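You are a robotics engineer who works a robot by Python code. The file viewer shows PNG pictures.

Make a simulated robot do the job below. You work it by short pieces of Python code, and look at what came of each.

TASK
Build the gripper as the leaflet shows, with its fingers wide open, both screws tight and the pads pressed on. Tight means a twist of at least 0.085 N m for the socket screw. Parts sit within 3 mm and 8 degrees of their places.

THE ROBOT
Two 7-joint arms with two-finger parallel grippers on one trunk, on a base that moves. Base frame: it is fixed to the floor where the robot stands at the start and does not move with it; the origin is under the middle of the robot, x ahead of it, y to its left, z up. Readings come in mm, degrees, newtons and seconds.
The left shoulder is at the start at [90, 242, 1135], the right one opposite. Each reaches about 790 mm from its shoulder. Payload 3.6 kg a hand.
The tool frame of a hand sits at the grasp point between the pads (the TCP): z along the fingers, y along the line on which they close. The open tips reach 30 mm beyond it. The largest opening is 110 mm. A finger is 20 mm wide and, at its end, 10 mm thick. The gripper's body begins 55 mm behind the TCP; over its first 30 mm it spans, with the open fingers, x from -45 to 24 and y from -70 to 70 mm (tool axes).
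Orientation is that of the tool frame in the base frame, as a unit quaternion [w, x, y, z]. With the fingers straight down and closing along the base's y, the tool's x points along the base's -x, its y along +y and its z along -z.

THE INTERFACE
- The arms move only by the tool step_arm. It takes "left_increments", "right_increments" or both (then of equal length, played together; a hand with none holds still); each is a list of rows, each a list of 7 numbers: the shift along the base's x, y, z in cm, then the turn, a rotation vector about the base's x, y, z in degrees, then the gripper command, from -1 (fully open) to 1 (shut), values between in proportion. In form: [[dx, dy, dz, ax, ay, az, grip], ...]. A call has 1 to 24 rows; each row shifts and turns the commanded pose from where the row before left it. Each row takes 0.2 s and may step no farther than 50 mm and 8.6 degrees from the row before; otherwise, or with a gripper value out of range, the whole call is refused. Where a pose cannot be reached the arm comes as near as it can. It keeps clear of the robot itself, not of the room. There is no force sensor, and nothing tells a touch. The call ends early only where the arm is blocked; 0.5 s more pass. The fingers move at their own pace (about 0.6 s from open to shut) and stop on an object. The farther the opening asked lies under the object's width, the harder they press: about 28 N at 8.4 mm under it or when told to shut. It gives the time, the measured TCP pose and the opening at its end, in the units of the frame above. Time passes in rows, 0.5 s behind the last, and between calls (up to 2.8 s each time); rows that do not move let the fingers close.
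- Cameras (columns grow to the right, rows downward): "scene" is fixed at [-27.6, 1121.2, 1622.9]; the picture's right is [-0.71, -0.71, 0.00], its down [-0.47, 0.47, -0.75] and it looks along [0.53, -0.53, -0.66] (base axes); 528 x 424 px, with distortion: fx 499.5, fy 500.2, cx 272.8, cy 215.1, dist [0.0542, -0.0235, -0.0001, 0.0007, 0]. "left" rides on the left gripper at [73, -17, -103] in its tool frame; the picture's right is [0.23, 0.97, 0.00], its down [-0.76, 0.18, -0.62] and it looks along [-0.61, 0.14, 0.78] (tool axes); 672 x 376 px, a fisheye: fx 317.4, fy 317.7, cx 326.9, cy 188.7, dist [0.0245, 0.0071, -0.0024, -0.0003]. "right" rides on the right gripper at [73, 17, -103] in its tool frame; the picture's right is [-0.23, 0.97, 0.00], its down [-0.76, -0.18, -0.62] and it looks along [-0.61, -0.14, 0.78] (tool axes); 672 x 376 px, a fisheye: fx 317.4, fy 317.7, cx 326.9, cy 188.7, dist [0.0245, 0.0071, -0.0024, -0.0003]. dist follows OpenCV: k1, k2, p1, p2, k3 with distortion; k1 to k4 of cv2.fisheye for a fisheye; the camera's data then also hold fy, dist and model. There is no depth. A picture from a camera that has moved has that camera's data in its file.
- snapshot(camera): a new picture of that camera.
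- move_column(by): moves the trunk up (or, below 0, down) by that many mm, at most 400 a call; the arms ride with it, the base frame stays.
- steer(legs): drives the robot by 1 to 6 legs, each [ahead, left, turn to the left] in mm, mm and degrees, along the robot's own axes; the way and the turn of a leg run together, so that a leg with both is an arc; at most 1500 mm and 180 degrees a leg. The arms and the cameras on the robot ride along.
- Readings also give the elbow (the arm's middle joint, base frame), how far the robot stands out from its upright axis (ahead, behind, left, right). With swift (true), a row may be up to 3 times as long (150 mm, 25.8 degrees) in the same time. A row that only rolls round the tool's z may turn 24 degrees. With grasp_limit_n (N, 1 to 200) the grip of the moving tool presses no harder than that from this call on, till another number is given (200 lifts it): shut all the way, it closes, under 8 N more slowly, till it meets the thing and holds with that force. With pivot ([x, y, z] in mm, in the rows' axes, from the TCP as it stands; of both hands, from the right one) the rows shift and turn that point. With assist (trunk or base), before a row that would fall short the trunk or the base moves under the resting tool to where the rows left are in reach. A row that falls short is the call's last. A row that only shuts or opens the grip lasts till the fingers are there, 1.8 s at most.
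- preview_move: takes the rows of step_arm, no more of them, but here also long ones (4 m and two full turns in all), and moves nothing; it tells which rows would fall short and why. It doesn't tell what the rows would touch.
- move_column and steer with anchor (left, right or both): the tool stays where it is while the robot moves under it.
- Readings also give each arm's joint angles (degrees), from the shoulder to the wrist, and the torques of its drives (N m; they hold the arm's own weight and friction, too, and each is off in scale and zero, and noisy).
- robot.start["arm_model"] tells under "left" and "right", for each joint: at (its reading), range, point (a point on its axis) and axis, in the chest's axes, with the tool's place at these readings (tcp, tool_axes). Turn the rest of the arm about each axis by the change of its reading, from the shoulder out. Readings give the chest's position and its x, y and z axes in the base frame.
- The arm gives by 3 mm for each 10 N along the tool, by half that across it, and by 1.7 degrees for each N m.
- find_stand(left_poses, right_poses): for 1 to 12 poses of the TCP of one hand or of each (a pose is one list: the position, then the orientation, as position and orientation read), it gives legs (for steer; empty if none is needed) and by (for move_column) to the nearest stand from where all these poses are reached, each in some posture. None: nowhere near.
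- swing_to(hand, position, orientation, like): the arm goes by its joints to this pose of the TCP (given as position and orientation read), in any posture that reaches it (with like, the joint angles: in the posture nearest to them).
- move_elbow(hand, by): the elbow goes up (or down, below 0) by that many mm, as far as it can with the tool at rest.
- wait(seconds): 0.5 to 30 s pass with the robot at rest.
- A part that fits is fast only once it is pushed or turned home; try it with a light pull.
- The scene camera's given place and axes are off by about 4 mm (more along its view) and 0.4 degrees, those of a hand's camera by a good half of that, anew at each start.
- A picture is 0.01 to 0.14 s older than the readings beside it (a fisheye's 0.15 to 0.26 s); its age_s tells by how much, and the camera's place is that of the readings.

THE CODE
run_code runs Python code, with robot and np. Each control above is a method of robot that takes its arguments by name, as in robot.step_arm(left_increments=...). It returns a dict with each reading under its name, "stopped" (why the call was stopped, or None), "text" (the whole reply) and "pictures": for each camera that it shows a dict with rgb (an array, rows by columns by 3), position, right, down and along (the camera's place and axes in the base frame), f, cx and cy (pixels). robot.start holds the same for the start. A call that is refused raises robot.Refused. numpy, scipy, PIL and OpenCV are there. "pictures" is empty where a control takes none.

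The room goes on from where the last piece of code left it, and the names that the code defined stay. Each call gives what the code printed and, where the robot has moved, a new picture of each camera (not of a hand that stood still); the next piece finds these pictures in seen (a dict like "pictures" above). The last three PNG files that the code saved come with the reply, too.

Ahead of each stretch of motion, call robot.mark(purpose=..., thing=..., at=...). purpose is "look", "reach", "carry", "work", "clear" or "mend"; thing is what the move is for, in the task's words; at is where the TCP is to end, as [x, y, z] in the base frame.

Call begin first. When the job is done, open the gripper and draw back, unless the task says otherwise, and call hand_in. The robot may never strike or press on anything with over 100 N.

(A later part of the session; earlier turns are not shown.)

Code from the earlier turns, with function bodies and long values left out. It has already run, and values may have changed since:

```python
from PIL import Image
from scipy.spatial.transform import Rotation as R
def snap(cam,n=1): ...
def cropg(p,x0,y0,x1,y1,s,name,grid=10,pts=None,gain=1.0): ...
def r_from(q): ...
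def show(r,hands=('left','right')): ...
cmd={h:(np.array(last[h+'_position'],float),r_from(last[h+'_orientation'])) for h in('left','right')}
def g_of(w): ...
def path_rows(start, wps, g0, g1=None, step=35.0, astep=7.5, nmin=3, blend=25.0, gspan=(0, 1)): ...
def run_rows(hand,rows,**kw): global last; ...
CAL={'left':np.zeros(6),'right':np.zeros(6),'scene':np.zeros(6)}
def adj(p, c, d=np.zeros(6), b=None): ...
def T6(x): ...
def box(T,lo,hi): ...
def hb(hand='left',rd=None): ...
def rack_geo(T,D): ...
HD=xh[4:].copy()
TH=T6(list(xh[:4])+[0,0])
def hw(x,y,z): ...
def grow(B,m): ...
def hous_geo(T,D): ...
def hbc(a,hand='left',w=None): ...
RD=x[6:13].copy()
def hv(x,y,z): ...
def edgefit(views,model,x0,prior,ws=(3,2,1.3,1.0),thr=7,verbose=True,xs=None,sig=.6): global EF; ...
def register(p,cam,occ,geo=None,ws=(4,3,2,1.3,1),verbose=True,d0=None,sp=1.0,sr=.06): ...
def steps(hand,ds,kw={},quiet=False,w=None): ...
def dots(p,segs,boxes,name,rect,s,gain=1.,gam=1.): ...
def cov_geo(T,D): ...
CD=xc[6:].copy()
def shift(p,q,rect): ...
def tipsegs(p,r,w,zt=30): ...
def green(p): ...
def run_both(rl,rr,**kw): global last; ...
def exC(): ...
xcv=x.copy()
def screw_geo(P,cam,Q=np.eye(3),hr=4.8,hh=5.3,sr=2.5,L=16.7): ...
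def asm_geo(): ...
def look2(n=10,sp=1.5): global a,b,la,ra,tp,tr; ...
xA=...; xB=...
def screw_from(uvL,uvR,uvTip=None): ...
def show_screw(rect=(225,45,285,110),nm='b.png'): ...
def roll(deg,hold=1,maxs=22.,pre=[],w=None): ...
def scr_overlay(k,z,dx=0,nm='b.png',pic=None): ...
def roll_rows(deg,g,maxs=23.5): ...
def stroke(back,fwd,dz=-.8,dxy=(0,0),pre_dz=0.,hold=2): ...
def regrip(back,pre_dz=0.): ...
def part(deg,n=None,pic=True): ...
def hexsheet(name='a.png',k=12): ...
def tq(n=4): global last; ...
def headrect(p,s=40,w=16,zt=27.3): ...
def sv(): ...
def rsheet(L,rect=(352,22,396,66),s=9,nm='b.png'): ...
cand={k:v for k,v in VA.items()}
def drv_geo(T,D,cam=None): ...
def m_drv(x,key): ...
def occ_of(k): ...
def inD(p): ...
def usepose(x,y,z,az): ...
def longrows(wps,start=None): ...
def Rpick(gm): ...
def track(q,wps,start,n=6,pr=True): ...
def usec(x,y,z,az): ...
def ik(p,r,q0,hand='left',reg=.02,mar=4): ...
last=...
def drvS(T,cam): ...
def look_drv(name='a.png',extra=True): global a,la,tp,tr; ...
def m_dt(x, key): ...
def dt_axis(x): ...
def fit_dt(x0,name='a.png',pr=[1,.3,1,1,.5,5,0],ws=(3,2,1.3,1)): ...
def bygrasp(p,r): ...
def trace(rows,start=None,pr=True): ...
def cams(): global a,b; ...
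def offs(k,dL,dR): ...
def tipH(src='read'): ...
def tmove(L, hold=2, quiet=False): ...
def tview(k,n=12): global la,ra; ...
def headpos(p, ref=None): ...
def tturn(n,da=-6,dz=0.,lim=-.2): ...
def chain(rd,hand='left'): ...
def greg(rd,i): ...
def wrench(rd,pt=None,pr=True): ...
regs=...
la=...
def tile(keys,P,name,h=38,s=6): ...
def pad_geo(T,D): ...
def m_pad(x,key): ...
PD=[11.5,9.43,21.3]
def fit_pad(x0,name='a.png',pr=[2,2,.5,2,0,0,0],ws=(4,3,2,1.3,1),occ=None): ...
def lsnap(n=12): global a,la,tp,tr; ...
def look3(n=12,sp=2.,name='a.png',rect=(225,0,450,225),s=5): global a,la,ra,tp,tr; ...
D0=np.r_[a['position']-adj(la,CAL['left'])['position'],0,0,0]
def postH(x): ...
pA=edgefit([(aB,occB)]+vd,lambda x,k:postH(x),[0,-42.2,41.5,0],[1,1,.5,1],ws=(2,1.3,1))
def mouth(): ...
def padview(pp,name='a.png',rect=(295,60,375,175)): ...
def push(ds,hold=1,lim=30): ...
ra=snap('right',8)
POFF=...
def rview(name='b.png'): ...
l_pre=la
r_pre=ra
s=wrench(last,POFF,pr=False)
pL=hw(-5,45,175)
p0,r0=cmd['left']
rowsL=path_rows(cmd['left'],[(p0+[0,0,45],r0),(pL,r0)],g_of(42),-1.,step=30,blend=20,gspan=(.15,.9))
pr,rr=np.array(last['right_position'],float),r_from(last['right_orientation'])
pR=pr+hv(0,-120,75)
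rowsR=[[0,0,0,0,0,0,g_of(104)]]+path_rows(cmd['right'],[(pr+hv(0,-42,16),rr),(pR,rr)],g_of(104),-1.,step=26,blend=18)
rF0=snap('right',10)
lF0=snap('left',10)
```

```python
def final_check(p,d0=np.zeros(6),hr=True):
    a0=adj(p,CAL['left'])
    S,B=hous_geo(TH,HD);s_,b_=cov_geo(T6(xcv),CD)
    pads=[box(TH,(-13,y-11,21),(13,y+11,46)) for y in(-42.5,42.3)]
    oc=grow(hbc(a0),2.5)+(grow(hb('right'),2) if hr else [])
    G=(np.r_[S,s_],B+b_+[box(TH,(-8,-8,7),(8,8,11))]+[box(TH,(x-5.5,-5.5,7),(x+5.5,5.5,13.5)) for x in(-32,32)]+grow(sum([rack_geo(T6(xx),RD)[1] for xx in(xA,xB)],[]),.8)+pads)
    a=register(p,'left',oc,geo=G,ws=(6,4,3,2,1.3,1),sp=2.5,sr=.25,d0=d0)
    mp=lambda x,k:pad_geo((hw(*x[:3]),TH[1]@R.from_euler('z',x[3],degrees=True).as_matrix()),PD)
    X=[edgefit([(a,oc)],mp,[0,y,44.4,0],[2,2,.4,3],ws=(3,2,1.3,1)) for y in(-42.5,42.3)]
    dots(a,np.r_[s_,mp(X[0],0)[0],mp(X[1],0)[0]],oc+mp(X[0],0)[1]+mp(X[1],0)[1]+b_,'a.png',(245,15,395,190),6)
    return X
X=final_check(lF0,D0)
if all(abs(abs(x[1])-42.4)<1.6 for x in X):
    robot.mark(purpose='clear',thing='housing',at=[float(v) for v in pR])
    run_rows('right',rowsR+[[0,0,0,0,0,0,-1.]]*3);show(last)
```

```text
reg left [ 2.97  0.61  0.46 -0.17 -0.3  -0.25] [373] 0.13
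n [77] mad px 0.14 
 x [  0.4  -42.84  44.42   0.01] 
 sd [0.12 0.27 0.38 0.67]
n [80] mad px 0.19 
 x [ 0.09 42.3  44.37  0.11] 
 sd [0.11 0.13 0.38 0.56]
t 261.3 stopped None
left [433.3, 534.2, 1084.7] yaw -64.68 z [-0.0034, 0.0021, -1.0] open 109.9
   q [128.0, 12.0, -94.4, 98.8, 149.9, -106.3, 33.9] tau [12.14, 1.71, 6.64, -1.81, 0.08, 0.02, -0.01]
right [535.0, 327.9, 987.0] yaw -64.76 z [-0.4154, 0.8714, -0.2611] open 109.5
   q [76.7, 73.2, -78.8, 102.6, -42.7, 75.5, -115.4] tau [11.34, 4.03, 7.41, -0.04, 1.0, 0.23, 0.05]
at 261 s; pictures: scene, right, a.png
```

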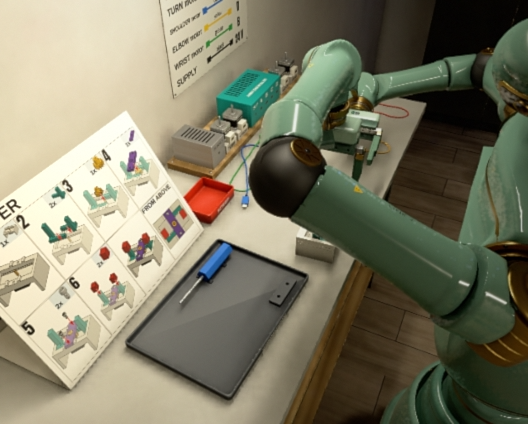

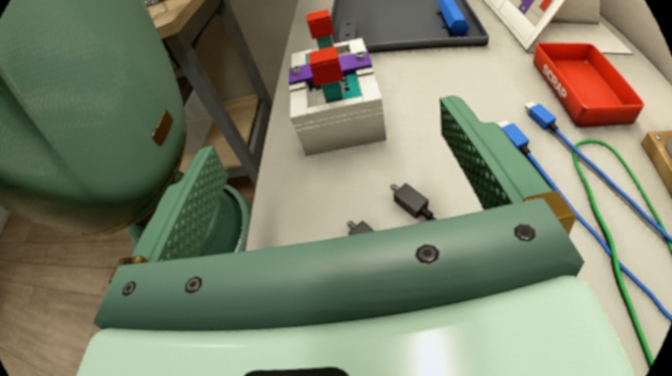

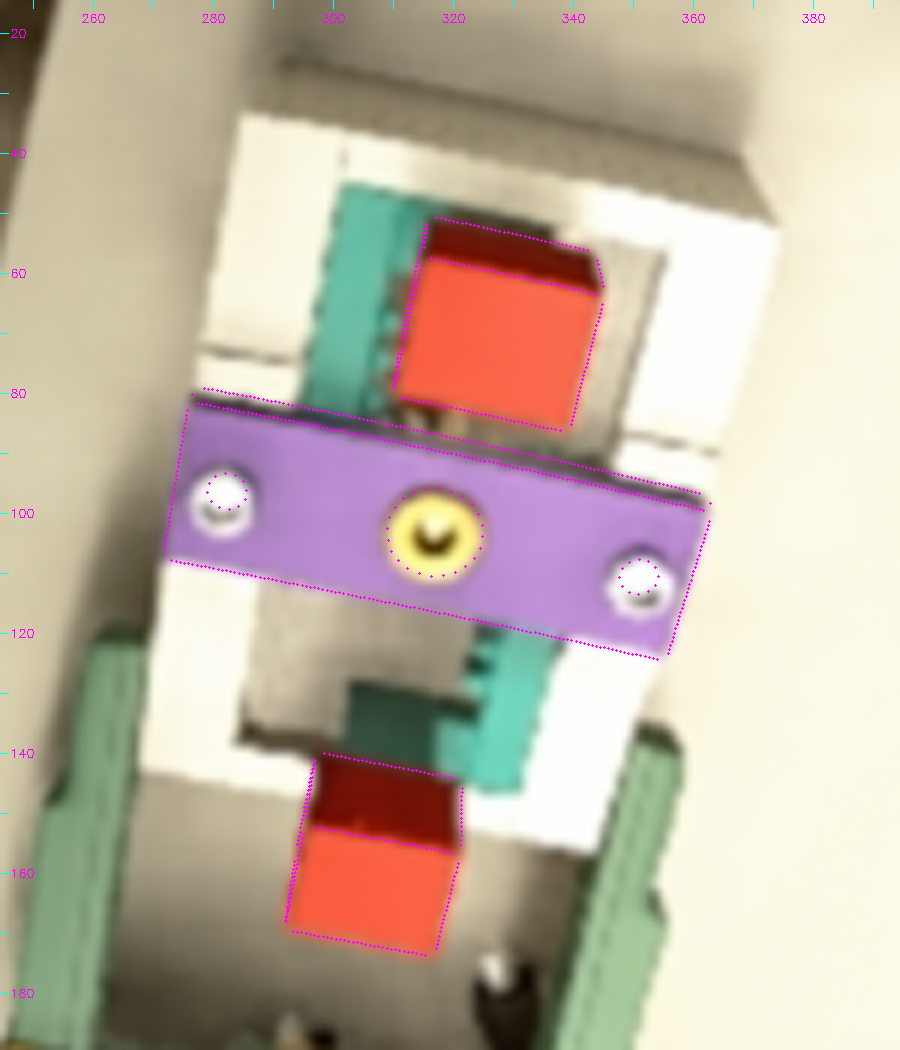

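```python
lF=snap('left',10);rF=snap('right',10);sF=snap('scene',12)
X=final_check(lF,D0,hr=False)
cropg(rF,270,0,410,165,6,'b.png',gain=1.15)
s0=cand['sc0']['rgb']
Image.fromarray(np.concatenate([s0[60:424,0:430],sF['rgb'][60:424,0:430]],1)).resize((1720,728),Image.BICUBIC).save('c.png')
print('driver shift px',shift(cand['sc0'],sF,(175,240,235,305)),'leaflet',shift(cand['sc0'],sF,(20,180,150,330)),'bin',shift(cand['sc0'],sF,(195,180,235,222)))
```

```text
reg left [ 2.73  0.49  0.64 -0.1  -0.24 -0.27] [403] 0.24
n [77] mad px 0.13 
 x [  0.31 -42.63  44.27  -0.54] 
 sd [0.12 0.27 0.38 0.66]
n [79] mad px 0.14 
 x [-0.01 42.32 44.44 -0.07] 
 sd [0.11 0.13 0.38 0.54]
driver shift px [-0.17  0.04  1.  ] leaflet [0. 0. 1.] bin [-0.02 -0.02  1.  ]
at 261 s; pictures: a.png, b.png, c.png
```

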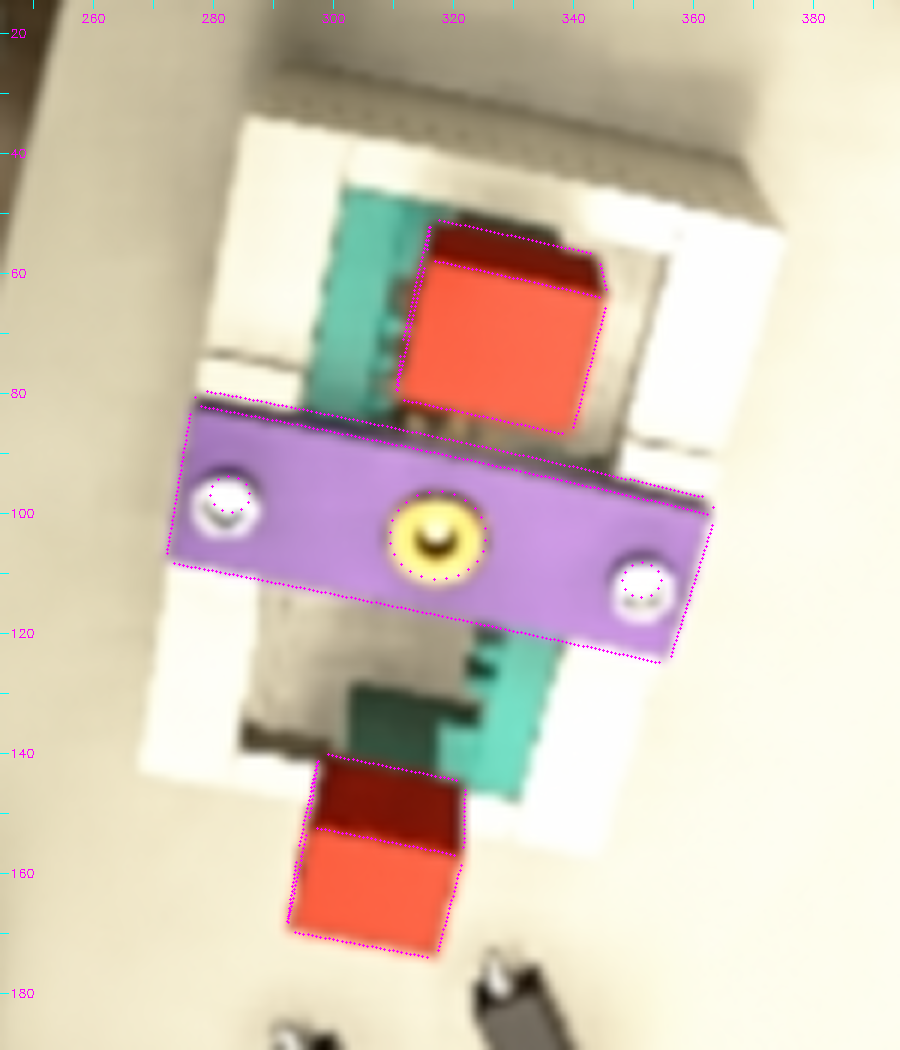

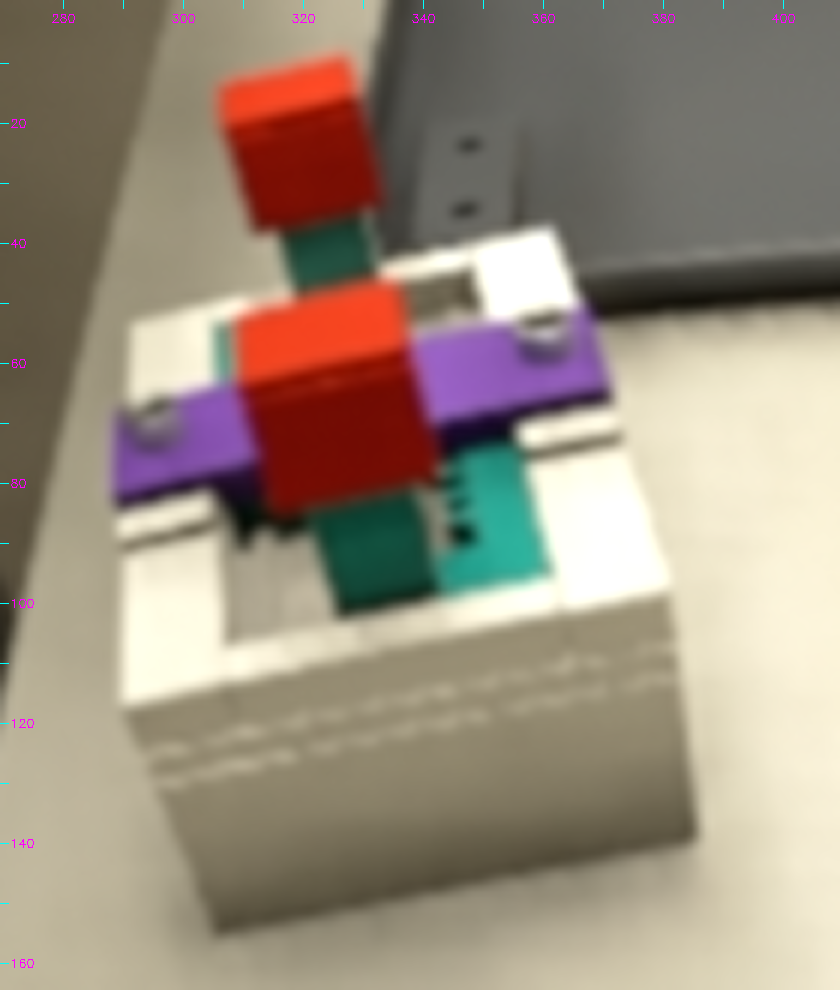

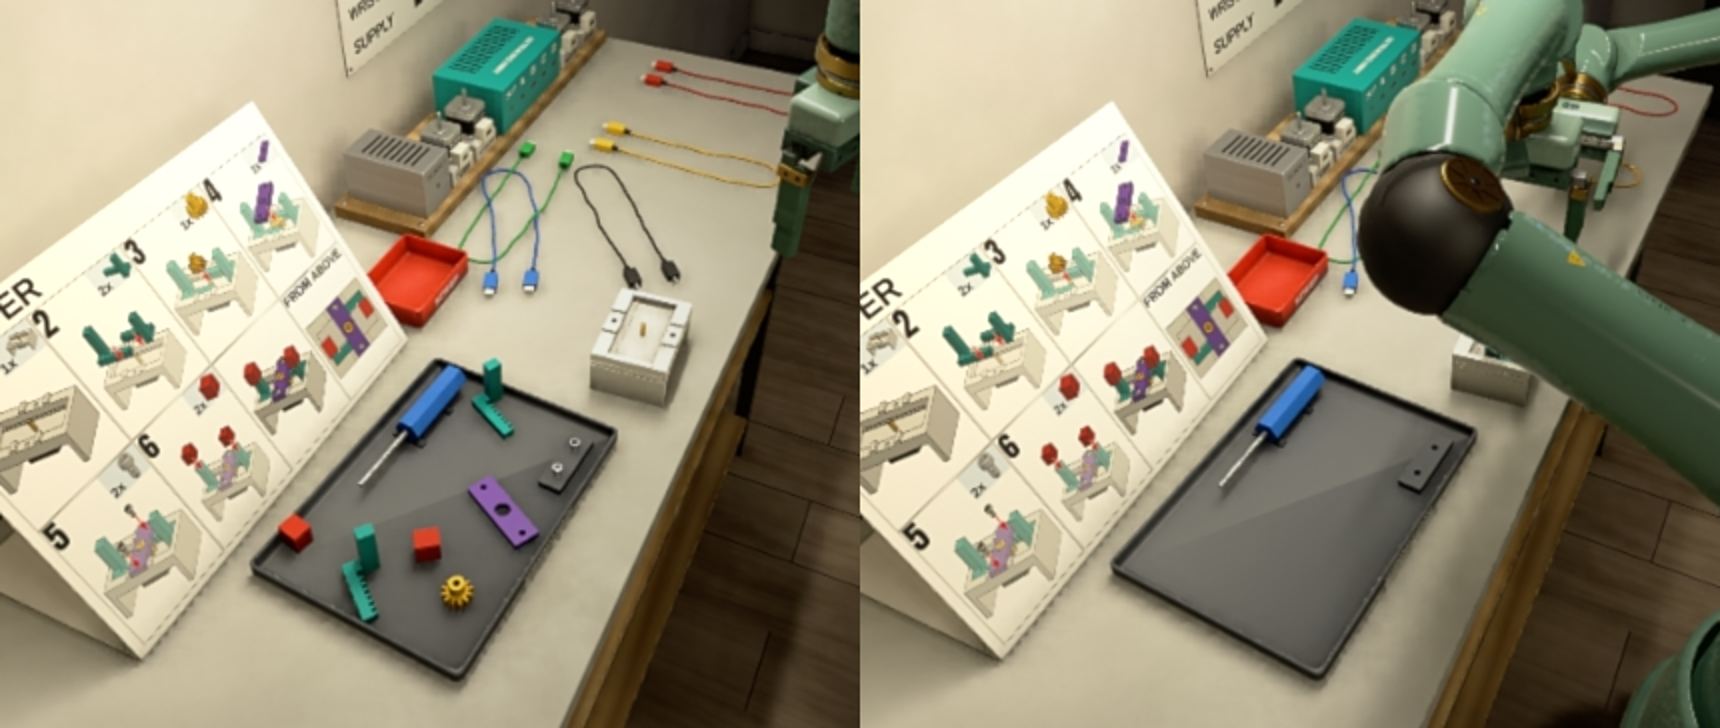

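Request:
hand_in()

```text
Handed in.
```

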